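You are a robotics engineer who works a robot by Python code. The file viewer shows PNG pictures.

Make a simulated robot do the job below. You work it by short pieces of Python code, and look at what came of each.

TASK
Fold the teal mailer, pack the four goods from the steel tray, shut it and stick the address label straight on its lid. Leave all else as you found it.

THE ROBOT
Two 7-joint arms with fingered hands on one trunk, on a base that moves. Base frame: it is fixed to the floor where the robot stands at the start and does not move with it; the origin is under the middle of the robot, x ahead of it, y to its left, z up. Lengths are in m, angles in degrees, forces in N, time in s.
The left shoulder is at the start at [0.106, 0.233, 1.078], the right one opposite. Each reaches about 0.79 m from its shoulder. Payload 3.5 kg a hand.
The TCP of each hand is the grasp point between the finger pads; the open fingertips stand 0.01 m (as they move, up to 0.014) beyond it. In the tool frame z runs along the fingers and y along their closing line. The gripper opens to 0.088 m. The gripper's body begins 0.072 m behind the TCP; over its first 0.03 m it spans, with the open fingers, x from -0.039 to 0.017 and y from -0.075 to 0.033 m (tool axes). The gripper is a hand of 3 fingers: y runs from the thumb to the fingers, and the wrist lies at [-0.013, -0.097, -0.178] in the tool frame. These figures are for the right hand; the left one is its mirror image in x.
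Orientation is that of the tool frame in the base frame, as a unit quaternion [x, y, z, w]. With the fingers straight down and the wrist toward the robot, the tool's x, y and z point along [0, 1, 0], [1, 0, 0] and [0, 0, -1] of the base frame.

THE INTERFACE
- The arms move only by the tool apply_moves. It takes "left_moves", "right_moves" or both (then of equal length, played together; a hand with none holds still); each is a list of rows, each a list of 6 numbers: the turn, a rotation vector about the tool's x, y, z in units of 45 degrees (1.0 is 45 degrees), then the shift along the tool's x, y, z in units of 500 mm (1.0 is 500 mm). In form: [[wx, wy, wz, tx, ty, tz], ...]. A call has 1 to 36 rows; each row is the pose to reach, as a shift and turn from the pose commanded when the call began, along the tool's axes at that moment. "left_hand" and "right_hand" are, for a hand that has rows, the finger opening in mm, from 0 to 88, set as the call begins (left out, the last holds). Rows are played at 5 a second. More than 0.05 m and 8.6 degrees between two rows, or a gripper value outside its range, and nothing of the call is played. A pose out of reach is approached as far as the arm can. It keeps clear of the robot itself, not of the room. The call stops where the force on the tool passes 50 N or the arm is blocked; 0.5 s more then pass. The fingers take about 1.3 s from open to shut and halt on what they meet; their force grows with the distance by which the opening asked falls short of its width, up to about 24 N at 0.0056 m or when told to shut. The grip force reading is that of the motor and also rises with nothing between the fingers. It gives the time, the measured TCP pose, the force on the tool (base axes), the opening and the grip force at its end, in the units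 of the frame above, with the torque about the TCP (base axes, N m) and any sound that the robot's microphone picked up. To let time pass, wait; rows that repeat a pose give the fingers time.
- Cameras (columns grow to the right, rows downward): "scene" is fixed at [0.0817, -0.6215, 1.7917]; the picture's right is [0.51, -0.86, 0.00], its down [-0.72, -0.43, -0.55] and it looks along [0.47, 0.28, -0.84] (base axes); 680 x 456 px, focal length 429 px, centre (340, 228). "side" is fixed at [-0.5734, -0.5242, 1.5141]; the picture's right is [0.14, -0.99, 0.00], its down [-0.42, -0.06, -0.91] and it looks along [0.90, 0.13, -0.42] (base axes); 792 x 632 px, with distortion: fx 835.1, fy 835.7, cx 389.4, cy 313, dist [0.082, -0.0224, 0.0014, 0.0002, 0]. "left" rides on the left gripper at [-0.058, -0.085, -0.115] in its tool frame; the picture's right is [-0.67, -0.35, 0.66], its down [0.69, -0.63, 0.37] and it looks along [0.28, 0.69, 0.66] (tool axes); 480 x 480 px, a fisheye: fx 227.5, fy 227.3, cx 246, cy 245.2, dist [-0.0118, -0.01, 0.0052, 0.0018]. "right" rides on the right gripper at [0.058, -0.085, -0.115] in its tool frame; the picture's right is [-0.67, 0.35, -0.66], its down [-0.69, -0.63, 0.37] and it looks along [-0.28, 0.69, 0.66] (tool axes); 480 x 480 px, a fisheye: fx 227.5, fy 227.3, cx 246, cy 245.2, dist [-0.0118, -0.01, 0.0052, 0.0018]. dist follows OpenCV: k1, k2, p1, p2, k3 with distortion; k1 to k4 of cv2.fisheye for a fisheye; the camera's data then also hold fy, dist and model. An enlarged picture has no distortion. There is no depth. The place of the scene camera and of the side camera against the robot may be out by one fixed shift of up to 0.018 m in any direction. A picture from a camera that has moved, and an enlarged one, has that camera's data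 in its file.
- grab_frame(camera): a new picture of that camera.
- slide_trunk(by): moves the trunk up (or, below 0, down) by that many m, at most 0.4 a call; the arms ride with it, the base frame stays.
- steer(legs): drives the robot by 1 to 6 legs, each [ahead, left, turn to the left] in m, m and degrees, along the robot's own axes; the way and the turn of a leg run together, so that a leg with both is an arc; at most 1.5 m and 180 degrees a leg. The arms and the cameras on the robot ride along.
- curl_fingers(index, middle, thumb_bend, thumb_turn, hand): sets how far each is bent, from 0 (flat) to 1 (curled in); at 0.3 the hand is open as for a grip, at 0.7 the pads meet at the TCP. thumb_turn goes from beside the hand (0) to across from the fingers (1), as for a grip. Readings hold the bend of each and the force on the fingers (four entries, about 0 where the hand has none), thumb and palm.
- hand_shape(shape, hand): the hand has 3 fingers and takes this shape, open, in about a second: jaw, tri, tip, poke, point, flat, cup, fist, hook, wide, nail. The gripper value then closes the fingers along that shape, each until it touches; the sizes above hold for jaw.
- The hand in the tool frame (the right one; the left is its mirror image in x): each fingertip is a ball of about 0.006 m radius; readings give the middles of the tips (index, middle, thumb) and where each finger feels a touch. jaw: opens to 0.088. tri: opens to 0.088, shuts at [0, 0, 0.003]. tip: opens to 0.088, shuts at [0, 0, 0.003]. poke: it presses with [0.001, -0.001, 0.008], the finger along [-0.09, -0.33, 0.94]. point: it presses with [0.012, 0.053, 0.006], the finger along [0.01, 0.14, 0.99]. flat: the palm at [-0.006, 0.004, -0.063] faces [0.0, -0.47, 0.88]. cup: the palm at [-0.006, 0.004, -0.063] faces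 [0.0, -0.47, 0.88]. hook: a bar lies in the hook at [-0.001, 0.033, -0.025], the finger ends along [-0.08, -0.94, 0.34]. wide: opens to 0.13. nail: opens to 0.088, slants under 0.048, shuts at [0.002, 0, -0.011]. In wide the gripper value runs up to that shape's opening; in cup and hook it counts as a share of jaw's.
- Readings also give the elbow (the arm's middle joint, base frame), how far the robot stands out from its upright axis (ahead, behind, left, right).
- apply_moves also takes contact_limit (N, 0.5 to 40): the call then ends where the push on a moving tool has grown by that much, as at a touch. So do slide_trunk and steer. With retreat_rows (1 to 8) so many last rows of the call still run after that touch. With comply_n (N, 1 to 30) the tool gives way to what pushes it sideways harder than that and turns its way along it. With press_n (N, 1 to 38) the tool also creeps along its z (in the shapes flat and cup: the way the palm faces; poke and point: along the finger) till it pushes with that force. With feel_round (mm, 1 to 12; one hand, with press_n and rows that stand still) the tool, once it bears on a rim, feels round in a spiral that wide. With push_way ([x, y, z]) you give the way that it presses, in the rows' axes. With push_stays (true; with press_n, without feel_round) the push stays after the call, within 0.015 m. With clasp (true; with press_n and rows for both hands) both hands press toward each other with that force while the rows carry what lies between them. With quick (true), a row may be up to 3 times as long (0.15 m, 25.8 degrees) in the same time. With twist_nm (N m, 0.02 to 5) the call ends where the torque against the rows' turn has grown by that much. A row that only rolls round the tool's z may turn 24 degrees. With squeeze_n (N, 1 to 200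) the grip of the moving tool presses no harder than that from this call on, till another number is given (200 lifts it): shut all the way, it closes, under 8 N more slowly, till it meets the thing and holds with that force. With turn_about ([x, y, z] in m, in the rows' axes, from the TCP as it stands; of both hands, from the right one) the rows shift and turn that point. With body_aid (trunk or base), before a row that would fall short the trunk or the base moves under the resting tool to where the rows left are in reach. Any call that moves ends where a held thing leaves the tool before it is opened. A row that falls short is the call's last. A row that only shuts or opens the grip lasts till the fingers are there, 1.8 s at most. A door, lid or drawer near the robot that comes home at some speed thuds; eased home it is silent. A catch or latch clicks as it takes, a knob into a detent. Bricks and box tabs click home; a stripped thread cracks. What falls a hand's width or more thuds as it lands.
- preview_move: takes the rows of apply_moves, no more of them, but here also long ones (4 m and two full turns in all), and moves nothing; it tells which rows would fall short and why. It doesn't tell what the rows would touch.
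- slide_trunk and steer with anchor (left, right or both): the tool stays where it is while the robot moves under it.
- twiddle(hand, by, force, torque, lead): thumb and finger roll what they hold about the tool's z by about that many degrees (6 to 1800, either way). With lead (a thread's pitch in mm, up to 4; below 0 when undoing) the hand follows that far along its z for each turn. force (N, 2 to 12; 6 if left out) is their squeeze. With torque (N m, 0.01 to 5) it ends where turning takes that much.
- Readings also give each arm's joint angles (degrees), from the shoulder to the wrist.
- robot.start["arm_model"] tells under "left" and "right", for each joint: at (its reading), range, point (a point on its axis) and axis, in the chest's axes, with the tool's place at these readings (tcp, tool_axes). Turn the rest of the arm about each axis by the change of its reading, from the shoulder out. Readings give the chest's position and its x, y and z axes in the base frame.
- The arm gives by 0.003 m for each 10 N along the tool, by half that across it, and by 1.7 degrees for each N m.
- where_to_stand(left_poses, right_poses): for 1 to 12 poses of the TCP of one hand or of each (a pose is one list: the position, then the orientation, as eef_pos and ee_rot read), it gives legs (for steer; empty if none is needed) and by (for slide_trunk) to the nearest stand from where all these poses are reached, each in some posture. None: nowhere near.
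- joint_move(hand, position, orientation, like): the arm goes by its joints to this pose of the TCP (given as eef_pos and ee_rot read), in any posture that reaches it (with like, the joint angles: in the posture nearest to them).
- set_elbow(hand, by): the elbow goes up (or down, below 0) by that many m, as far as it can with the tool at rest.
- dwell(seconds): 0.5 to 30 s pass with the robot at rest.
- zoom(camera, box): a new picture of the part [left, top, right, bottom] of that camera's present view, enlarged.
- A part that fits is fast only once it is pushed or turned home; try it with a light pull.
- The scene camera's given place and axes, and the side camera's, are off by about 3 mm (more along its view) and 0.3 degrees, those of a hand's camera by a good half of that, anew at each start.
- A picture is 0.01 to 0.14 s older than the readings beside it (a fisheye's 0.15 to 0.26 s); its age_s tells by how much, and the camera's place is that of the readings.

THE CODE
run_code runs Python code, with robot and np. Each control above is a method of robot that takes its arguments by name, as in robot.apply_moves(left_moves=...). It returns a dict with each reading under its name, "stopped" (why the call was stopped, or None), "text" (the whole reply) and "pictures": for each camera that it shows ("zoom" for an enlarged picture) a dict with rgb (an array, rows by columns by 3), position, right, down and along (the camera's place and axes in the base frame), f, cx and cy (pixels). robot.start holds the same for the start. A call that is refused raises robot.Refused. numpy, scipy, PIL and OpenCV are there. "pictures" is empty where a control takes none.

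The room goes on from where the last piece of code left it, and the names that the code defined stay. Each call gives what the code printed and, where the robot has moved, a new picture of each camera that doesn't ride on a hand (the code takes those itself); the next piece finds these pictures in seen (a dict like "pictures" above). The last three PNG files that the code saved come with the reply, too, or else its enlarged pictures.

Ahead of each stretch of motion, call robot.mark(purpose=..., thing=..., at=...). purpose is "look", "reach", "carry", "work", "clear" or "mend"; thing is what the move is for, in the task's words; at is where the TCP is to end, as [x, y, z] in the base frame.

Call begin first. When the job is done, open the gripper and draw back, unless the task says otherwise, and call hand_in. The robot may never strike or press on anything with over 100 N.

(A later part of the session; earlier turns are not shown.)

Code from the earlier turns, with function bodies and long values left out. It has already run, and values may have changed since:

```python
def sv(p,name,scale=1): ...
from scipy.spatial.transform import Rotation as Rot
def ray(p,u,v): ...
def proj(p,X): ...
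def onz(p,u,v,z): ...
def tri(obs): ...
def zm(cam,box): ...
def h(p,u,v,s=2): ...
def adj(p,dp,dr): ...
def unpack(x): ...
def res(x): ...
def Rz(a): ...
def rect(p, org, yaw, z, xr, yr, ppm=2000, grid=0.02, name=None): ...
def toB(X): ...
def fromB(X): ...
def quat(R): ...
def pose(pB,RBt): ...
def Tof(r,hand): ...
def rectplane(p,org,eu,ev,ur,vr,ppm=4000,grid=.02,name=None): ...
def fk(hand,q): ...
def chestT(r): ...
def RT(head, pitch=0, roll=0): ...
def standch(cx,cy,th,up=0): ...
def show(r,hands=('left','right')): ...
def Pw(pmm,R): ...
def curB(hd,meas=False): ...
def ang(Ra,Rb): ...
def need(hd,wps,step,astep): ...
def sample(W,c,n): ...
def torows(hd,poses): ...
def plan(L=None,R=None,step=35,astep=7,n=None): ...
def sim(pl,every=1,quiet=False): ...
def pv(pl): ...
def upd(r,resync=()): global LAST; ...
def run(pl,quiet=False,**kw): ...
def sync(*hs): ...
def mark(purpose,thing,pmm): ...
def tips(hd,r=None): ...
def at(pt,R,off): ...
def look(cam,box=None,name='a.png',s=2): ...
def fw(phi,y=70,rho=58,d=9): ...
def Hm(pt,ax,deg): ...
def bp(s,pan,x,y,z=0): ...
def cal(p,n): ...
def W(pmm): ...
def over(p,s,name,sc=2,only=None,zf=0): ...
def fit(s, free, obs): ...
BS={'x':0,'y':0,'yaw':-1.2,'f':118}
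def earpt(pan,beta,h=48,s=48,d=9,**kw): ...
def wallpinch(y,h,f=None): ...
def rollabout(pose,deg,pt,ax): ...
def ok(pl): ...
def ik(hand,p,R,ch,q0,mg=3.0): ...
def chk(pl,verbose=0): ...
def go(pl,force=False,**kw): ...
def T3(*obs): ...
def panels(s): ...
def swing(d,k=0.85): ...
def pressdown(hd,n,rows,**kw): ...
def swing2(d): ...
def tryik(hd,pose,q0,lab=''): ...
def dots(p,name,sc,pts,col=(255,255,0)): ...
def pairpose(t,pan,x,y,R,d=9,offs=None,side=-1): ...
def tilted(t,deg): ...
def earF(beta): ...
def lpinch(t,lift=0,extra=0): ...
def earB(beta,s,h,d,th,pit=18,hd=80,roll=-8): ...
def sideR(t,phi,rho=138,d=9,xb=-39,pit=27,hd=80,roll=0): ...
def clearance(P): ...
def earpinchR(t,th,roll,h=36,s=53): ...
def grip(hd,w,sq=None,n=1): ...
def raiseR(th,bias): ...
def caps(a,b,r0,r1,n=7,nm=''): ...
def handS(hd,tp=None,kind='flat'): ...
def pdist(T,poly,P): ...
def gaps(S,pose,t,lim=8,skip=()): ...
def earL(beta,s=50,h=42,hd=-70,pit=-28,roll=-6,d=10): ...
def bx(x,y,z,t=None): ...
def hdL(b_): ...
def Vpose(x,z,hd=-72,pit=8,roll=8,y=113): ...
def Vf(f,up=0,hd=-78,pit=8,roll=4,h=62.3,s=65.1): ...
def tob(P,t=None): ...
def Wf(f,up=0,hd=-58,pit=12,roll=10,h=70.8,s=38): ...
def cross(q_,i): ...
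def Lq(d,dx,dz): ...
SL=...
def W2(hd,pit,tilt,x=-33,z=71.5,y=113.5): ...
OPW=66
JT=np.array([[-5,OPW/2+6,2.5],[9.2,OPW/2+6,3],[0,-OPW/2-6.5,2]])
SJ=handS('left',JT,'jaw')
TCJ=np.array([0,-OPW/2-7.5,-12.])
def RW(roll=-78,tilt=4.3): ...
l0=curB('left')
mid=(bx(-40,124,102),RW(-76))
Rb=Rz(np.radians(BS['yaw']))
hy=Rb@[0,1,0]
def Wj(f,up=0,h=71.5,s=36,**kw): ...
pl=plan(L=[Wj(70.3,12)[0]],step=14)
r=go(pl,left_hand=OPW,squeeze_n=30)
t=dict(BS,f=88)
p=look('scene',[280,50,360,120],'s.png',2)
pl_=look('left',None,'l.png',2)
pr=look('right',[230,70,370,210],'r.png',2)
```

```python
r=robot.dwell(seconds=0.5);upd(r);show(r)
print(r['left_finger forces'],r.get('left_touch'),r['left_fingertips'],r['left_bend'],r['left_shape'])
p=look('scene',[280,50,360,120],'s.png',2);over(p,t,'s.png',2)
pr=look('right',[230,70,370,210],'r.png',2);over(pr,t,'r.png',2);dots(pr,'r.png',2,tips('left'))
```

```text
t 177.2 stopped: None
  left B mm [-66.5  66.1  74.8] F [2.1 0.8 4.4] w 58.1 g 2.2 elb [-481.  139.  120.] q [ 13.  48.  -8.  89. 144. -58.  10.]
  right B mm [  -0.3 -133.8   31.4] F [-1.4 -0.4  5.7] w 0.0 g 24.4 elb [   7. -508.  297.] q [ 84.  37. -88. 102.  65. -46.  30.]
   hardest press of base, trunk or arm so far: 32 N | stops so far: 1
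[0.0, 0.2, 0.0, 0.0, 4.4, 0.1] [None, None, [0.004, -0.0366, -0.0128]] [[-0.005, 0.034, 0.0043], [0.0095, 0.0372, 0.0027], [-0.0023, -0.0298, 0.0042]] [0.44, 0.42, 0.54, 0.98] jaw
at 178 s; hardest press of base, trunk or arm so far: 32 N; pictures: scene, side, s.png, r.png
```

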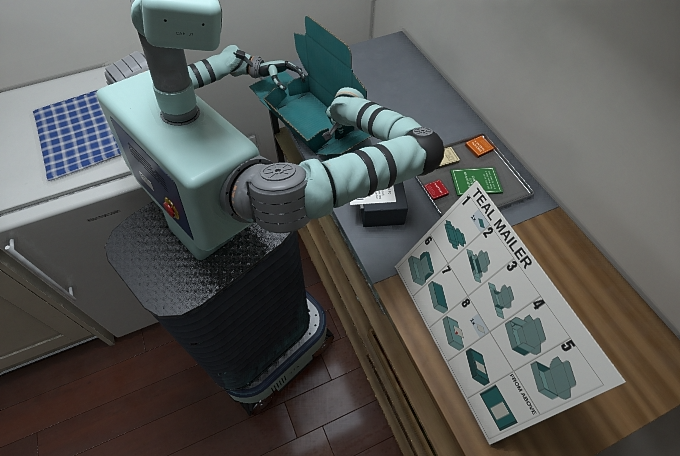

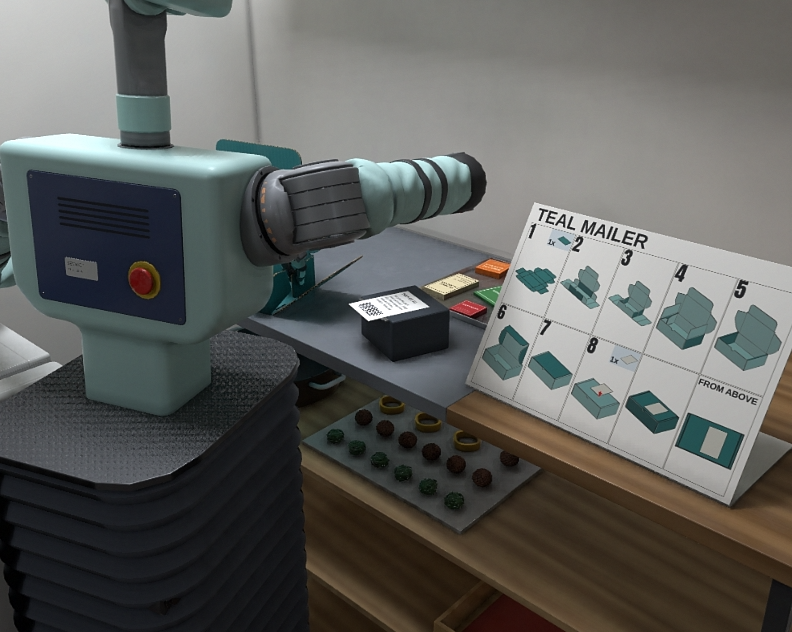

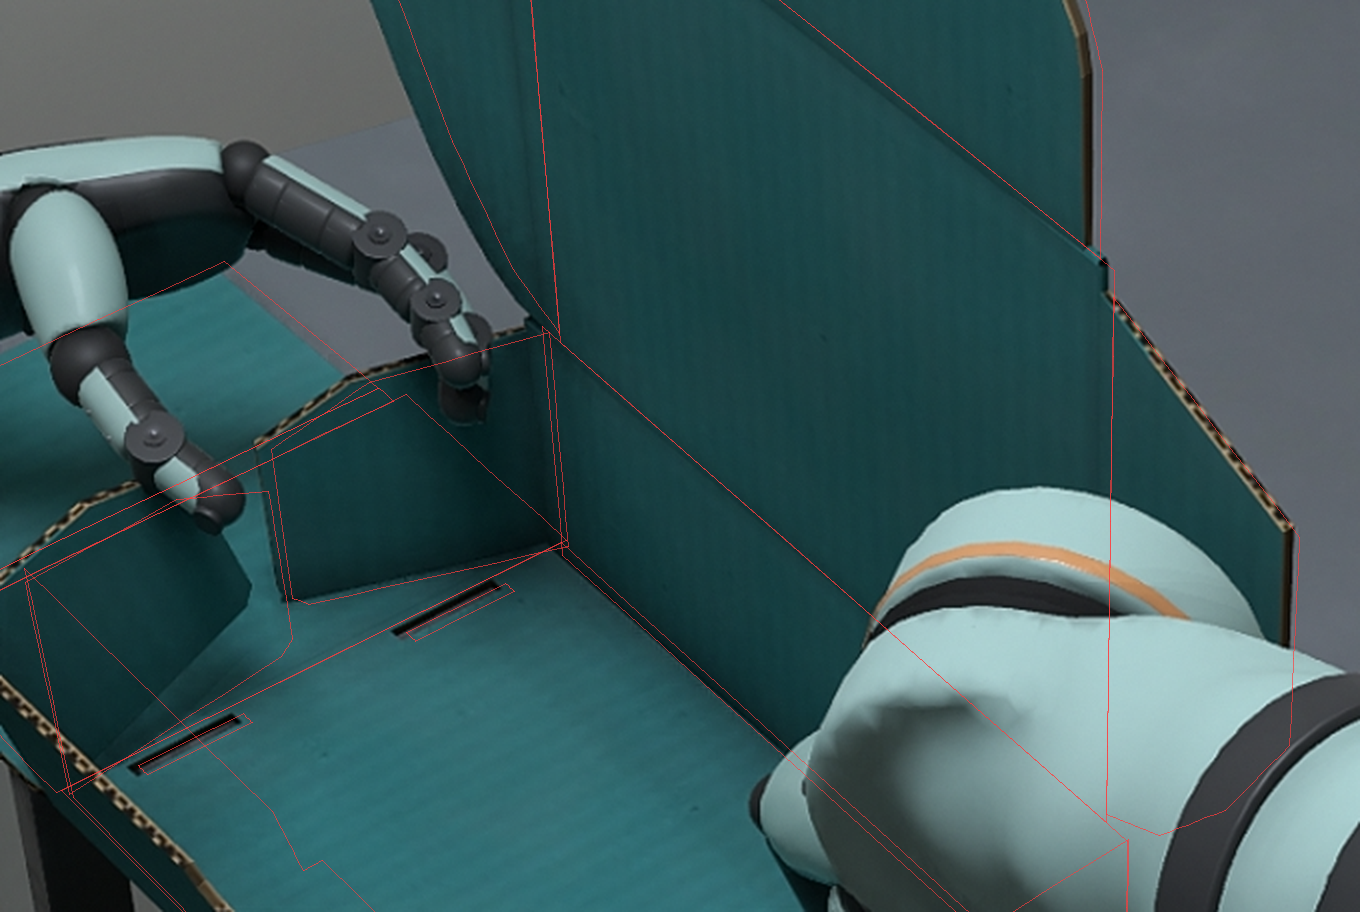

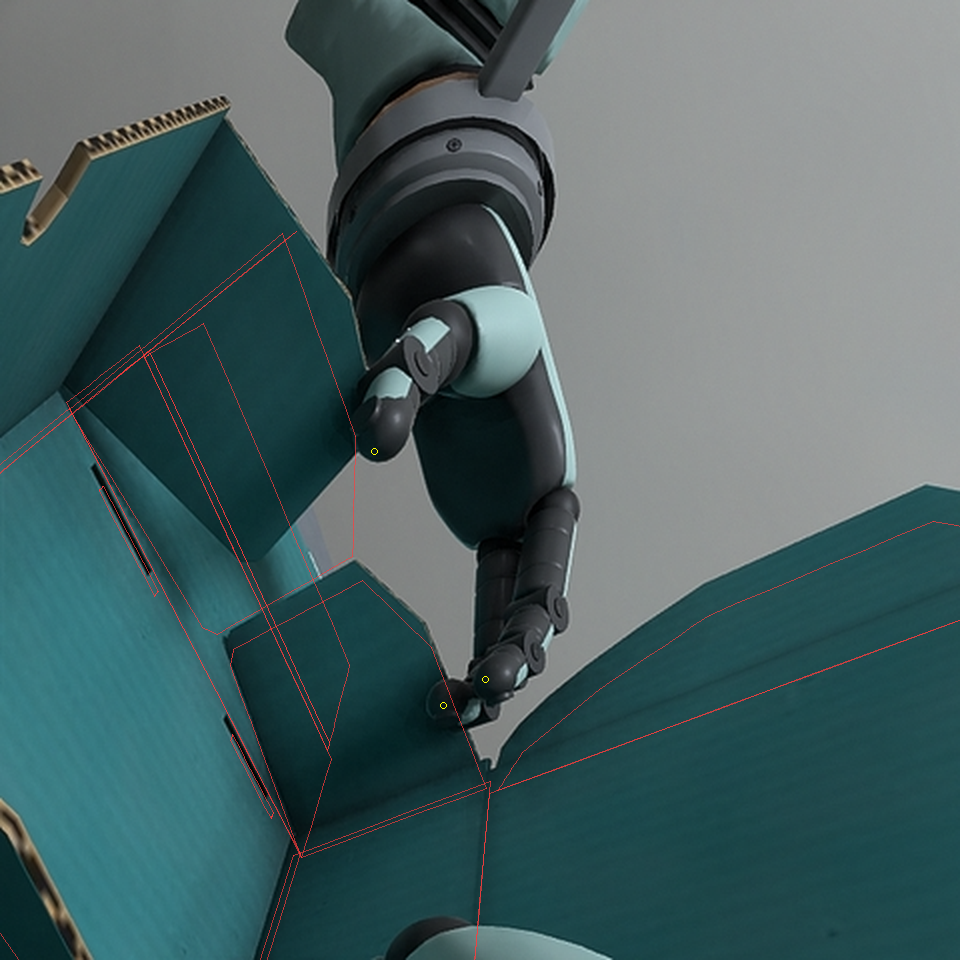

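```python
BS.update(x=-45.3,y=-33.7,yaw=14.3,ebL=70,efL=86);Rb=Rz(np.radians(BS['yaw']));hy=Rb@[0,1,0]
l0=curB('left');pre=Wj(70.3,14)[0]
r=go(plan(L=[(l0[0]+[0,0,14],l0[1]),pre],step=14))
r=robot.curl_fingers(index=0.4,middle=0.4,thumb_bend=0.4,thumb_turn=1.0,hand='left');upd(r,('left',));show(r)
print(r['left_fingertips'],r['left_bend'],r['left_shape'])
p=look('scene',[270,20,420,170],'s.png',2);over(p,BS,'s.png',2)
pl_=look('left',None,'l.png',2);over(pl_,BS,'l.png',2)
pr=look('right',[230,70,370,210],'r.png',2);over(pr,BS,'r.png',2);dots(pr,'r.png',2,tips('left'))
```

```text
left n 3 err 0.0 margin 20 (5, 0) maxstep 4 end q [  7.  51.  -5.  98. 143. -55.  12.] elb [-513.  142.  128.] {'fridge': 100}
t 178.5 stopped: stopped in row 3 (left hand): the held thing left the tool; the commanded pose is now the measured one
  left B mm [-68.2  64.7  84.6] F [-0.1  0.1  0.5] w 65.6 g 0.0 elb [-482.  141.  123.] q [ 13.  49.  -8.  91. 144. -58.  12.]
   left joints allow a turn about the tool's z of: [60.0, -120.0] | hardest press of base, trunk or arm so far: 32 N | stops so far: 1 | stopped in row 3 (left hand): the held thing left the tool; the commanded pose is now the measured one
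t 179.4 stopped: None
  left B mm [-68.4  64.7  84.7] F [ 0.   0.1 -0.2] w 64.2 g 0.1 elb [-482.  141.  123.] q [ 13.  49.  -8.  91. 144. -58.  12.]
  right B mm [  -0.7 -133.3   32. ] F [-0.5  0.5  2.7] w 0.0 g 23.8 elb [  11. -507.  299.] q [ 84.  37. -88. 102.  65. -46.  30.]
   hardest press of base, trunk or arm so far: 32 N | stops so far: 1
[[-0.0055, 0.0388, 0.0028], [0.0081, 0.0379, 0.0031], [0.0001, -0.0403, 0.0026]] [0.4, 0.41, 0.4, 0.99] fingers
at 179 s; hardest press of base, trunk or arm so far: 32 N; pictures: scene, side, s.png, l.png, r.png
```

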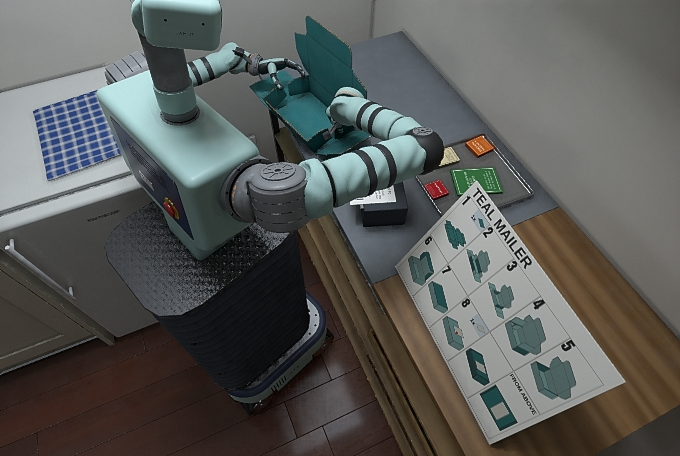

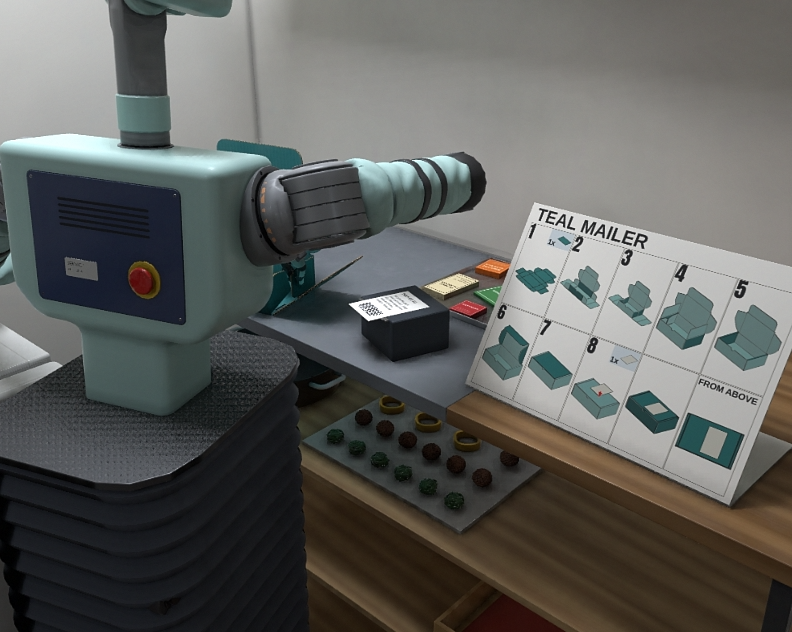

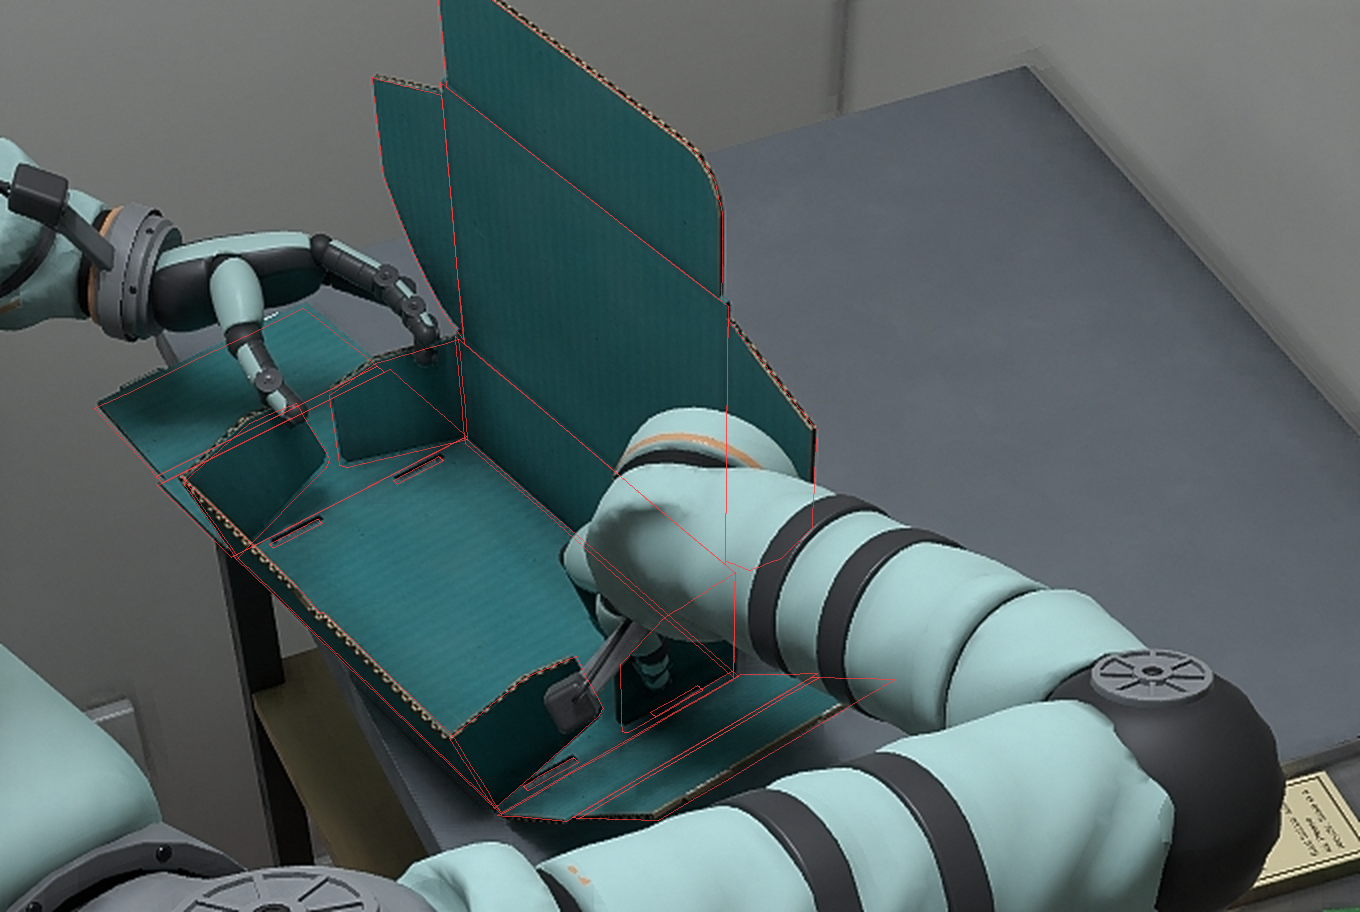

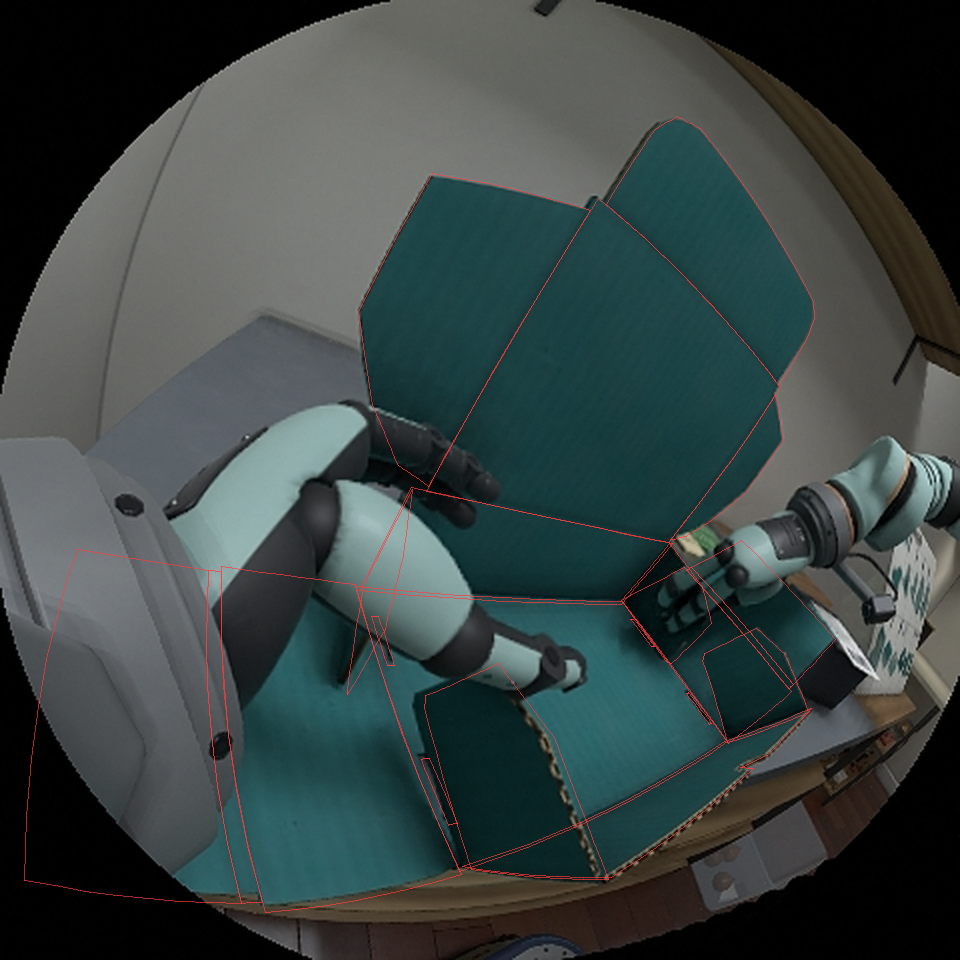

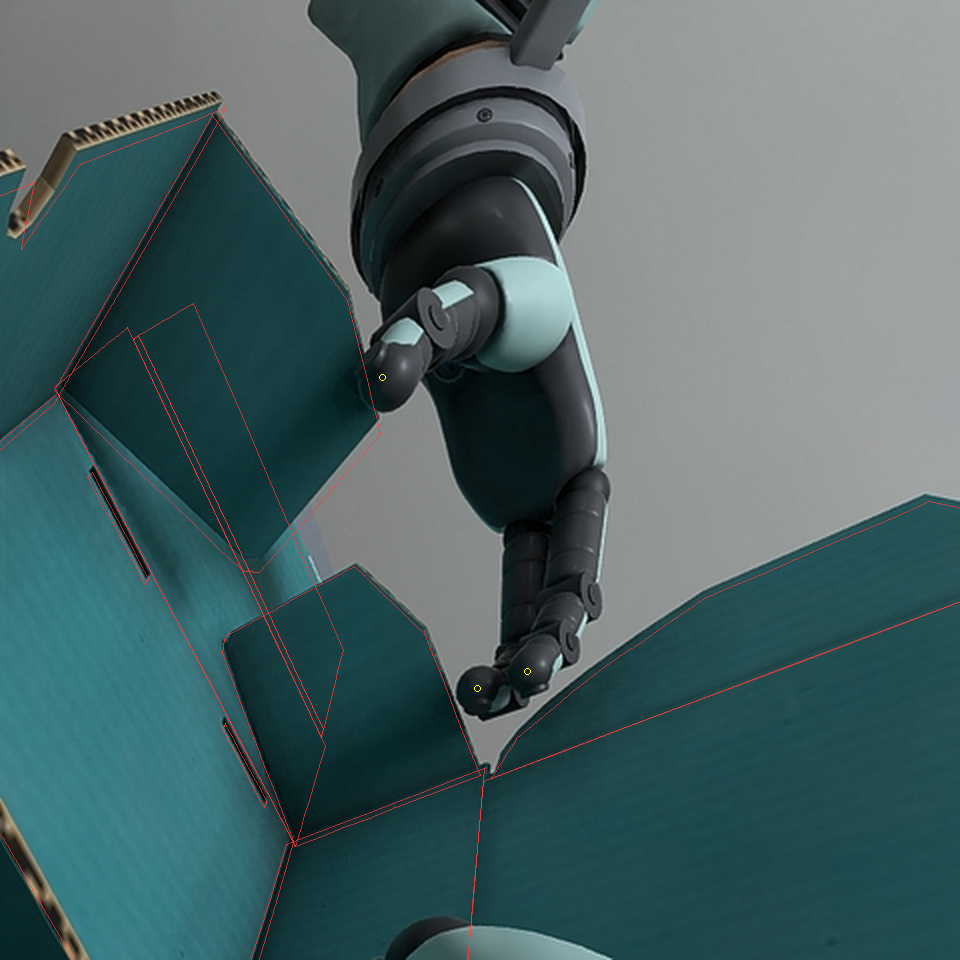

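```python
TCJ=np.array([0,-43,-12.]);BS.update(f=68.5,efL=84)
l0=curB('left')
rows=[(l0[0]+Rb@[-9,0,7],l0[1]),Wj(68.5,8,s=33)[0],Wj(68.5,0,s=33,h=72)[0]]+[Wj(f_,s=33,h=71.5)[0] for f_ in [73,78,83,87.5]]
for q_ in rows: print(tob(q_[0]+q_[1]@TCJ).round(1),end=' ')
r=go({'left':rows});print(r['left_finger forces'],r.get('left_touch'),r['left_fingertips'])
t=dict(BS,f=88)
p=look('scene',[280,50,360,120],'s.png',2);over(p,t,'s.png',2)
pr=look('right',[230,70,370,210],'r.png',2);over(pr,t,'r.png',2);dots(pr,'r.png',2,tips('left'))
```

```text
[-49.9 113.6  91.7] [-70.  114.7  88.1] [-70.2 114.7  80.6] [-63.9 114.7  79.5] [-57.1 114.7  78.3] [-50.5 114.7  76.5] [-44.7 114.7  74.4] left n 7 err 0.0 margin 21 (5, 0) maxstep 5 end q [ 11.  48.  -7.  91. 143. -57.  10.] elb [-488.  137.  117.] {'fridge': 91}
t 181.3 stopped: None
  left B mm [-71.7  66.5  74.9] F [-0.6 -0.8  1.3] w 63.5 g 0.8 elb [-490.  136.  118.] q [ 11.  48.  -7.  91. 143. -57.  10.]
   left joints allow a turn about the tool's z of: [60.0, -130.0] | hardest press of base, trunk or arm so far: 32 N | stops so far: 1
[0.1, 0.3, 0.0, 0.0, 1.5, 0.0] [None, [0.0159, 0.0482, -0.0124], [0.0063, -0.0407, -0.0114]] [[-0.0055, 0.0388, 0.0028], [0.0081, 0.0379, 0.0031], [0.0007, -0.0385, 0.0032]]
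at 181 s; hardest press of base, trunk or arm so far: 32 N; pictures: scene, side, s.png, r.png
```

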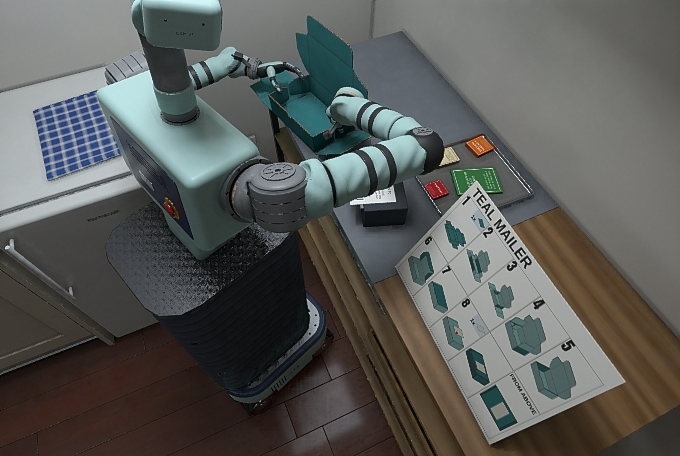

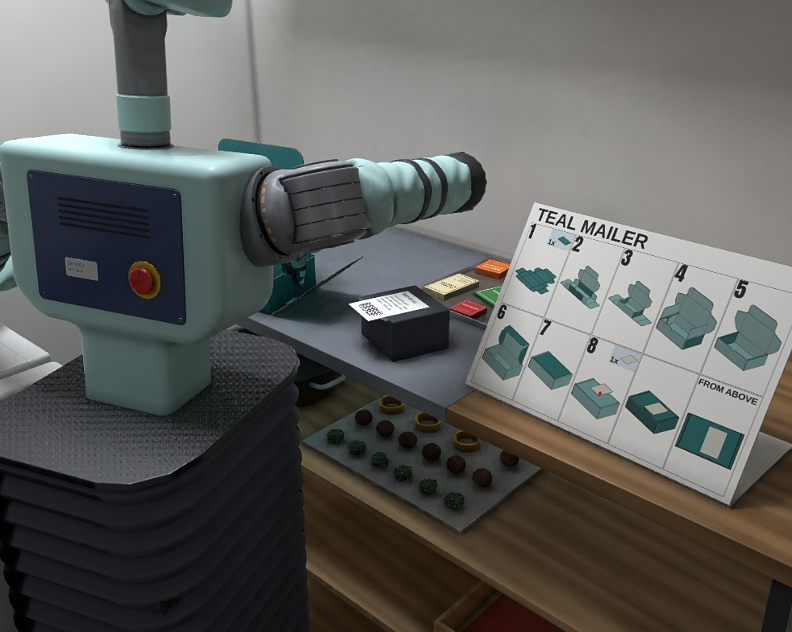

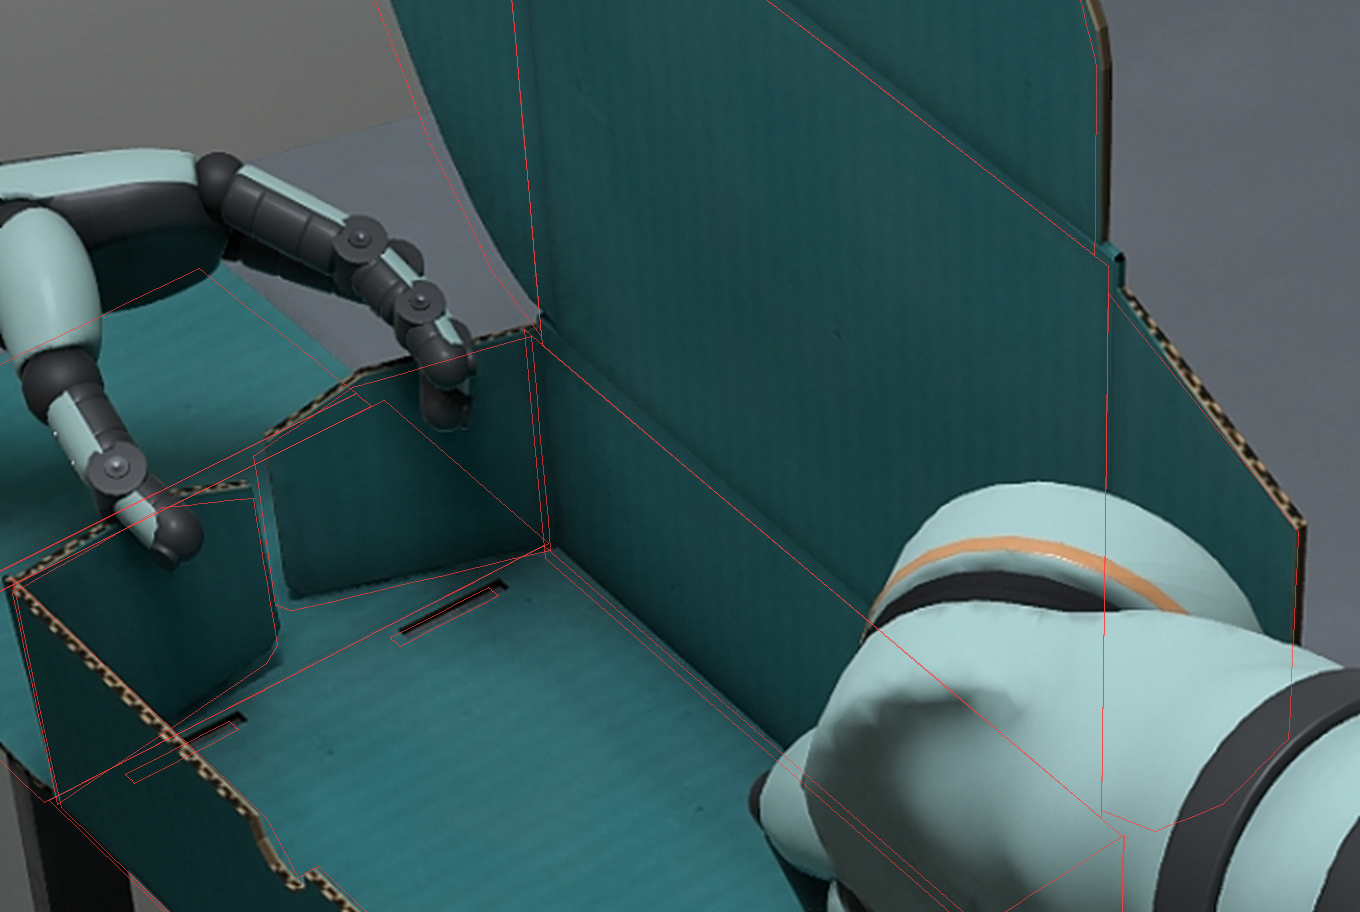

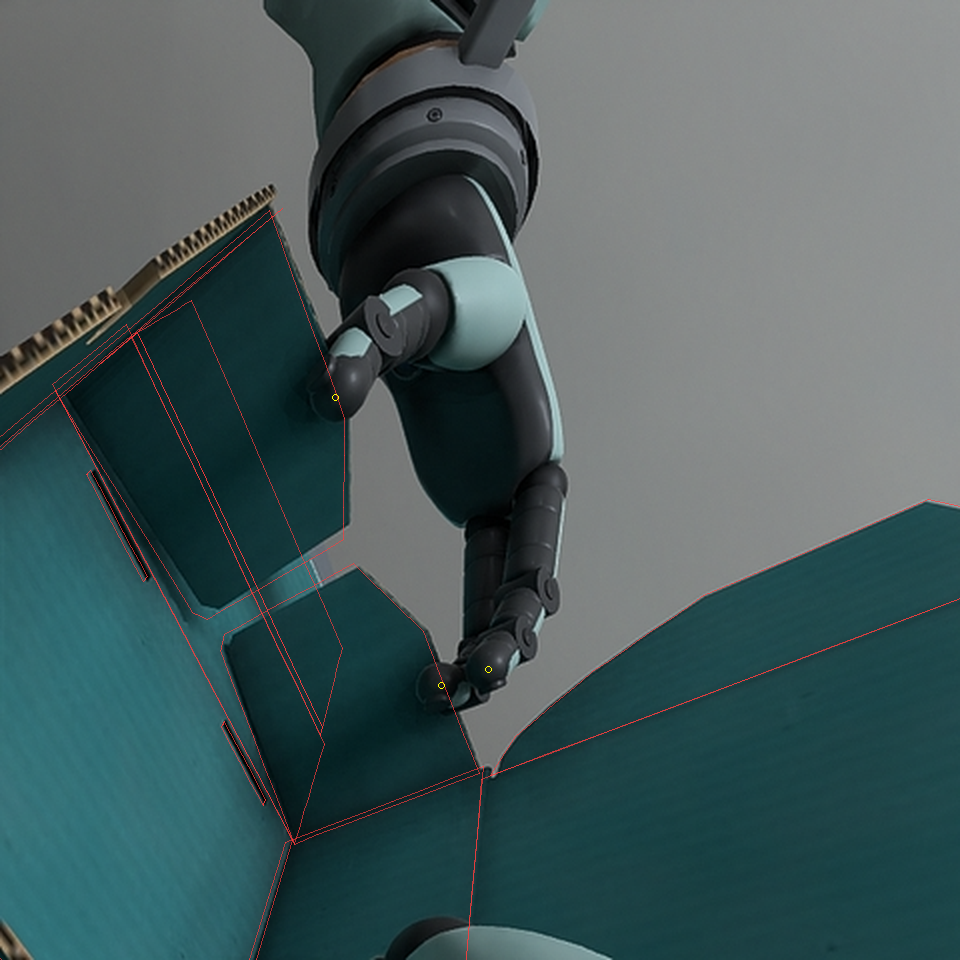

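```python
l0=curB('left')
r=pressdown('left',15,[(l0[0]+Rb@[0,-1,-1.5],l0[1])]+[(l0[0]+Rb@[0,-2,-3],l0[1])]*4)
print(r['left_finger forces'],r.get('left_touch'),r['left_fingertips']);show(r,('right',))
t=dict(BS,f=91,b=92)
p=look('scene',[280,50,360,120],'s.png',2);over(p,t,'s.png',2)
pr=look('right',[230,70,370,210],'r.png',2);over(pr,t,'r.png',2);dots(pr,'r.png',2,tips('left'))
```

```text
t 182.8 stopped: None
  left B mm [-70.7  65.5  69. ] F [ 0.8  0.1 10. ] w 64.4 g 4.8 elb [-486.  132.  115.] q [ 11.  47.  -7.  90. 142. -58.   9.]
   left joints allow a turn about the tool's z of: [60.0, -130.0] | hardest press of base, trunk or arm so far: 32 N | stops so far: 1
[0.1, 5.3, 0.0, 0.0, 4.9, 0.1] [None, [0.0112, 0.0494, -0.0159], [0.0015, -0.0421, -0.014]] [[-0.0055, 0.0388, 0.0028], [0.0061, 0.039, 0.0035], [-0.005, -0.0399, 0.0028]]
t 182.8 stopped: None
  right B mm [   0.8 -134.1   32.4] F [-0.1 -0.8  3. ] w 0.0 g 23.7 elb [  11. -507.  299.] q [ 84.  37. -88. 102.  66. -46.  30.]
   left joints allow a turn about the tool's z of: [60.0, -130.0] | hardest press of base, trunk or arm so far: 32 N | stops so far: 1
at 184 s; hardest press of base, trunk or arm so far: 32 N; pictures: scene, side, s.png, r.png
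```

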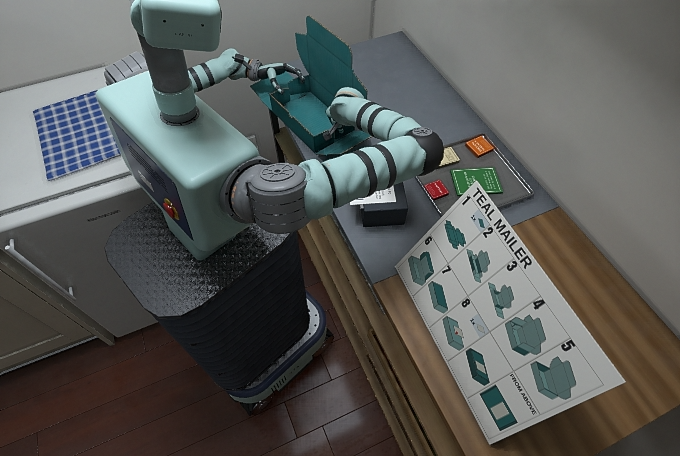

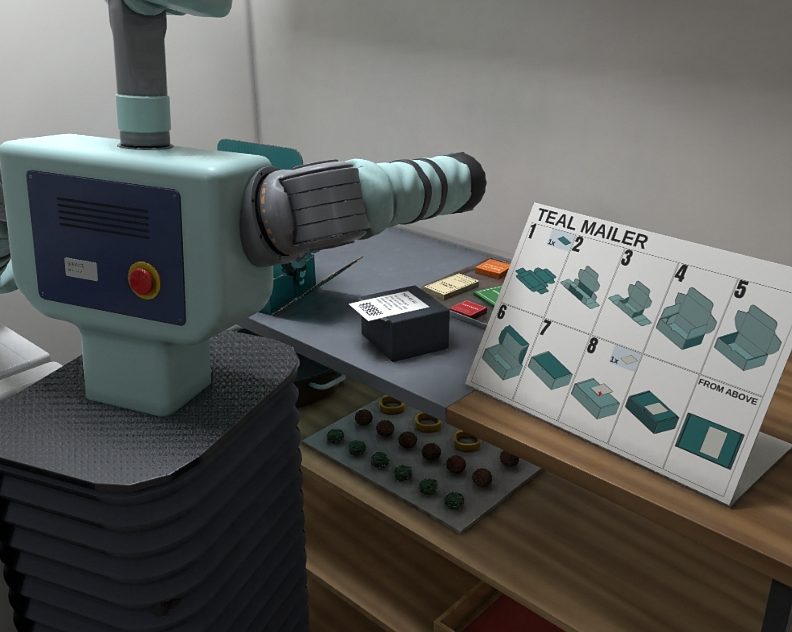

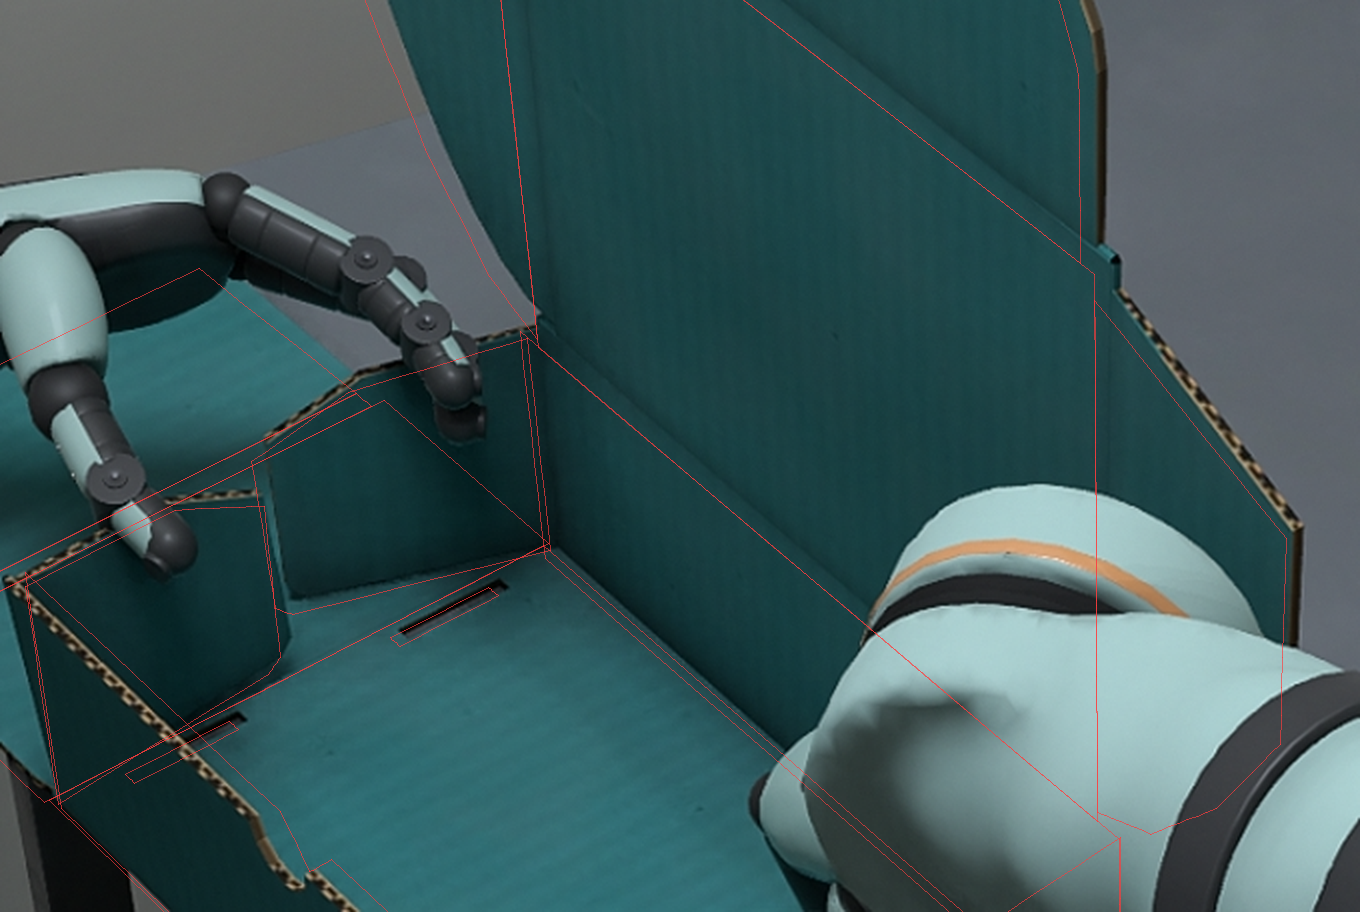

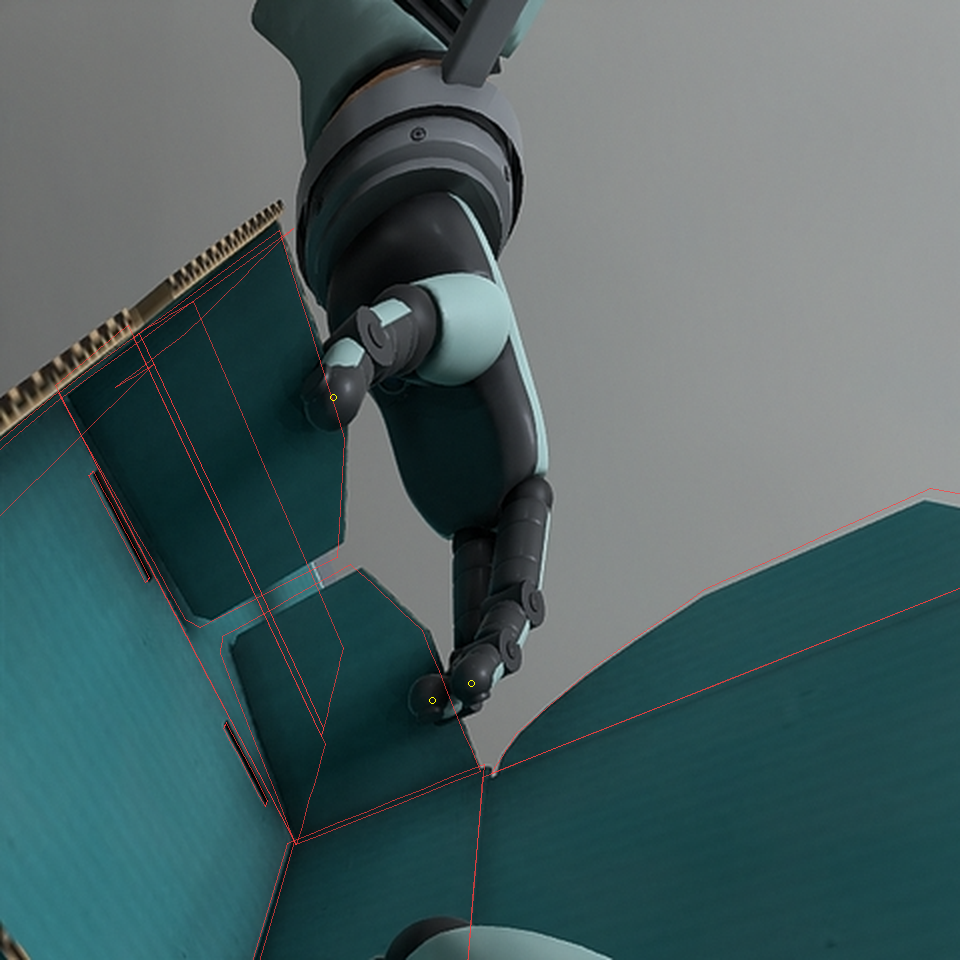

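```python
import inspect
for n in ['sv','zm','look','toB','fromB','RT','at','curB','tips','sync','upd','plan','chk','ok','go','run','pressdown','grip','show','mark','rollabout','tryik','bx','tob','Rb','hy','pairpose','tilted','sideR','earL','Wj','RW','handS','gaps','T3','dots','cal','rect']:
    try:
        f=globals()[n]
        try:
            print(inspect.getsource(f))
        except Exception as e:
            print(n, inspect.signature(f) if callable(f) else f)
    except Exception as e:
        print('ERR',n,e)
print(BS)
look('scene',[270,20,420,170],'s.png',2)
```

```text
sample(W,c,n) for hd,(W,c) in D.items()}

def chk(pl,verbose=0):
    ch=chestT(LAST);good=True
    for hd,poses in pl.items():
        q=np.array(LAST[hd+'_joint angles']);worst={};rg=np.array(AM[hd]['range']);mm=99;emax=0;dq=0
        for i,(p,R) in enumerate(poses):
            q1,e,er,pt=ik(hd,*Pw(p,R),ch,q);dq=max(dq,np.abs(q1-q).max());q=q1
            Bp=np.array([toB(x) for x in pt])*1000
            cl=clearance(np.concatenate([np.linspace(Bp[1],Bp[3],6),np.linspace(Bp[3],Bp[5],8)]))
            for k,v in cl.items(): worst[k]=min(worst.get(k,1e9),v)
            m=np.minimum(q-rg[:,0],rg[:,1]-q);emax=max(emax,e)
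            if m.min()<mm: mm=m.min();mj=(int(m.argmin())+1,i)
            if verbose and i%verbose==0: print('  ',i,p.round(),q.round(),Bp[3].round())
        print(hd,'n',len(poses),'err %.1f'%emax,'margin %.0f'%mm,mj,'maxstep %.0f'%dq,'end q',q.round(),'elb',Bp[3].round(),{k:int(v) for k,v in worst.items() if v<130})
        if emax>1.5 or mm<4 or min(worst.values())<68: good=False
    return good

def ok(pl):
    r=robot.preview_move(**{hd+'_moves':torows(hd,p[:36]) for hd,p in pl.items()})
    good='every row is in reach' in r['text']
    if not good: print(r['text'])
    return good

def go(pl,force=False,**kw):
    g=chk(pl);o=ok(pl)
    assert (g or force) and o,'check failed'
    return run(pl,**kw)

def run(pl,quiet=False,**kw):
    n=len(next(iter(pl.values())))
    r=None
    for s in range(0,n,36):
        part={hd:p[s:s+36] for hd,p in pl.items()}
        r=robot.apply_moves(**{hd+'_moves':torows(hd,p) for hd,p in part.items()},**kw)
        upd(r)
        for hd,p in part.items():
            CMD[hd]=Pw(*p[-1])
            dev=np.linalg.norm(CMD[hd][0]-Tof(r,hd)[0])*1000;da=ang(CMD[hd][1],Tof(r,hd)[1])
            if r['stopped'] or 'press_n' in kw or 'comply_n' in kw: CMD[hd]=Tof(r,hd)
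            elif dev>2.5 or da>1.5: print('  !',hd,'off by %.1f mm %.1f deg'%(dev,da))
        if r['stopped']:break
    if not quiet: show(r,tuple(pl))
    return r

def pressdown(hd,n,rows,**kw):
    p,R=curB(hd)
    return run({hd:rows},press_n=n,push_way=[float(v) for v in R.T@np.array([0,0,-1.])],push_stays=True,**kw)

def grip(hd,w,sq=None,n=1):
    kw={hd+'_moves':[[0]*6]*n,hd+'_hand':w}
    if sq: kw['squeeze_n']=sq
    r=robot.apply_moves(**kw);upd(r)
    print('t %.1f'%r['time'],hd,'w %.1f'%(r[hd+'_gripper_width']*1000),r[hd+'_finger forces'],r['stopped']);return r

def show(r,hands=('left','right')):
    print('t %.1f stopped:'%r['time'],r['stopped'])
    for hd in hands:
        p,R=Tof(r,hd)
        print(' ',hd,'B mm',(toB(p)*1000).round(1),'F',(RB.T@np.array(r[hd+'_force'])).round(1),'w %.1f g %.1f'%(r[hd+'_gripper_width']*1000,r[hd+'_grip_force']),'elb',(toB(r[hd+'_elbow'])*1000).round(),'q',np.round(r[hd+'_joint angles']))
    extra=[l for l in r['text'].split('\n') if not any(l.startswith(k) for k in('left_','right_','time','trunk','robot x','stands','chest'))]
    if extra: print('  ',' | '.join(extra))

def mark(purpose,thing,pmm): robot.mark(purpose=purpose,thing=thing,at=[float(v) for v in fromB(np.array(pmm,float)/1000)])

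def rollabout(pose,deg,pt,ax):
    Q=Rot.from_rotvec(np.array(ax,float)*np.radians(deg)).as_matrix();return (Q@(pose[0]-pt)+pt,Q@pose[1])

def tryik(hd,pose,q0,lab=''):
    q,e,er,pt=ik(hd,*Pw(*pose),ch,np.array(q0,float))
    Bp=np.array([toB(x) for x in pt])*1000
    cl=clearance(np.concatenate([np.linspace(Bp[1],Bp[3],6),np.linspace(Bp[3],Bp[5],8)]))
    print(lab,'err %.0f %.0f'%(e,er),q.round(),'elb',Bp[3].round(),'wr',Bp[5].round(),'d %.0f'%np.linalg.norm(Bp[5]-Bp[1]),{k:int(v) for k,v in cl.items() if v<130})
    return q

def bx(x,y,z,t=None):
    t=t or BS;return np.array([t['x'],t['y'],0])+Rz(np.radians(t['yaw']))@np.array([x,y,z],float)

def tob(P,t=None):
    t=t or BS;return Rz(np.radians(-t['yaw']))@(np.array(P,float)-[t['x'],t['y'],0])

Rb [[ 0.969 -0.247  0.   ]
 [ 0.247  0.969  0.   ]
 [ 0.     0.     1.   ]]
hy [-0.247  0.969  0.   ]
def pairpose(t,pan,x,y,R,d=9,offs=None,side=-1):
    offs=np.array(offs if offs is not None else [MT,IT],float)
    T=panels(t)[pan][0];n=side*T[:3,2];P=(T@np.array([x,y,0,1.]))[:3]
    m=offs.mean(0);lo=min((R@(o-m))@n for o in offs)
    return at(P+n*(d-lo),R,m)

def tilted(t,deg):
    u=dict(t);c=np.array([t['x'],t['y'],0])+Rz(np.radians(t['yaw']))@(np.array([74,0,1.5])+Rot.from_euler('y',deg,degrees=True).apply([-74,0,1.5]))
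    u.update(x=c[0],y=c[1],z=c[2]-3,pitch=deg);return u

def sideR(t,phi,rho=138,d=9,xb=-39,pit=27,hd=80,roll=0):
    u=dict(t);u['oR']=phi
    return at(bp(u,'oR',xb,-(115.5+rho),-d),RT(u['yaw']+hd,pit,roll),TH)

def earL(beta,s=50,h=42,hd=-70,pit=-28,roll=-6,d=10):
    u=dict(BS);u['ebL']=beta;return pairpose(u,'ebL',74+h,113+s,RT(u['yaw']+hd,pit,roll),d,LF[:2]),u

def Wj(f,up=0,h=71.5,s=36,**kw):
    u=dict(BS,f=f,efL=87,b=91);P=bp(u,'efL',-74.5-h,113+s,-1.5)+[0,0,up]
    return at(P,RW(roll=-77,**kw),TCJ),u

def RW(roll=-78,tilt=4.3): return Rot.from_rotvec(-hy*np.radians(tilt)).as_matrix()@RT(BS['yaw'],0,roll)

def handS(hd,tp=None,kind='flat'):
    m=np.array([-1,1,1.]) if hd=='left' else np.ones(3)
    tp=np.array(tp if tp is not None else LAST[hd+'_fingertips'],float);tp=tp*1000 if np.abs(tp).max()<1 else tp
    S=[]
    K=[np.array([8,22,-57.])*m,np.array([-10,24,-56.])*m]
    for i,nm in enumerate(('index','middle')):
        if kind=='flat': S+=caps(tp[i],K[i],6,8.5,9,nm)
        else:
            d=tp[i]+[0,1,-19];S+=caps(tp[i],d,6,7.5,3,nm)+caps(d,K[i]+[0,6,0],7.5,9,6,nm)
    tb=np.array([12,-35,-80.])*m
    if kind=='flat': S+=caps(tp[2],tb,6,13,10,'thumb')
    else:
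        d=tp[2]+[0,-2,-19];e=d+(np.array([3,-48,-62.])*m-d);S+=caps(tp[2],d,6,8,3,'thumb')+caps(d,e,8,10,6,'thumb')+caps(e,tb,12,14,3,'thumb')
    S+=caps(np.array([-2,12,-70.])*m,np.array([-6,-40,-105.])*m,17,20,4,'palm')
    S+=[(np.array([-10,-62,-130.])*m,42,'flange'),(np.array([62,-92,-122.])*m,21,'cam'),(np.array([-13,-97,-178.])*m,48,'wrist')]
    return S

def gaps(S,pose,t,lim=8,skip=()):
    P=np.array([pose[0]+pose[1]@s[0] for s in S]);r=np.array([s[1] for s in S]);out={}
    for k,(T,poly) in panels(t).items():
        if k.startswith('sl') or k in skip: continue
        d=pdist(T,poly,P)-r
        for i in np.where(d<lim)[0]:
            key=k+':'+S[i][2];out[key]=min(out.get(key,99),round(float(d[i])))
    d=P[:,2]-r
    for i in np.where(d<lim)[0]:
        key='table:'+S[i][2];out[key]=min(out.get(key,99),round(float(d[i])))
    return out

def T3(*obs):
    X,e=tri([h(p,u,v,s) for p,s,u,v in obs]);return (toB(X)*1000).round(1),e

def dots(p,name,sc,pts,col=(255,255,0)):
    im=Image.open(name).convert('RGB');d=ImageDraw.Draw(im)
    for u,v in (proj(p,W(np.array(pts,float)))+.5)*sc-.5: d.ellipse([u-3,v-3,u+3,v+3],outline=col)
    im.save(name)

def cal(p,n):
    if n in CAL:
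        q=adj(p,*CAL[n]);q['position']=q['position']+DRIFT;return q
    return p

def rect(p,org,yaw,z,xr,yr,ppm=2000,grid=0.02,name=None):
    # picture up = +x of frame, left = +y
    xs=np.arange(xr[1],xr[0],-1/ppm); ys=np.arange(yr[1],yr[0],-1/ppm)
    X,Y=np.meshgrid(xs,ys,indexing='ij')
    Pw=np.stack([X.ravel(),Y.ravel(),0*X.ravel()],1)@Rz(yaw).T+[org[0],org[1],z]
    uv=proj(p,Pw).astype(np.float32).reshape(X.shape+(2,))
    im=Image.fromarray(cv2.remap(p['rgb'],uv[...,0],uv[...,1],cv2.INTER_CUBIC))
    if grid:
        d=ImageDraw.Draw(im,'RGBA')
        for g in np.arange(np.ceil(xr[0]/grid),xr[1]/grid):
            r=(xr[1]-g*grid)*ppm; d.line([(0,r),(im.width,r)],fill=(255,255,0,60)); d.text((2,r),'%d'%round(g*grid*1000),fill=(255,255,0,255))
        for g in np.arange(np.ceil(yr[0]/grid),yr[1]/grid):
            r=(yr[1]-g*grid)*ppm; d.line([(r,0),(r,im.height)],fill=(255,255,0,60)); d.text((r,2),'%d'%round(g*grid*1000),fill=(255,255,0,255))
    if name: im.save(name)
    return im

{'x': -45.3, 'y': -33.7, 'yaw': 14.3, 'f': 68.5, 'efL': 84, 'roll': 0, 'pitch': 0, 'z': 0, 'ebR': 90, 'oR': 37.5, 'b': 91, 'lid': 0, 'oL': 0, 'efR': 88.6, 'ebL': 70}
at 184 s; hardest press of base, trunk or arm so far: 32 N; pictures: s.png
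```

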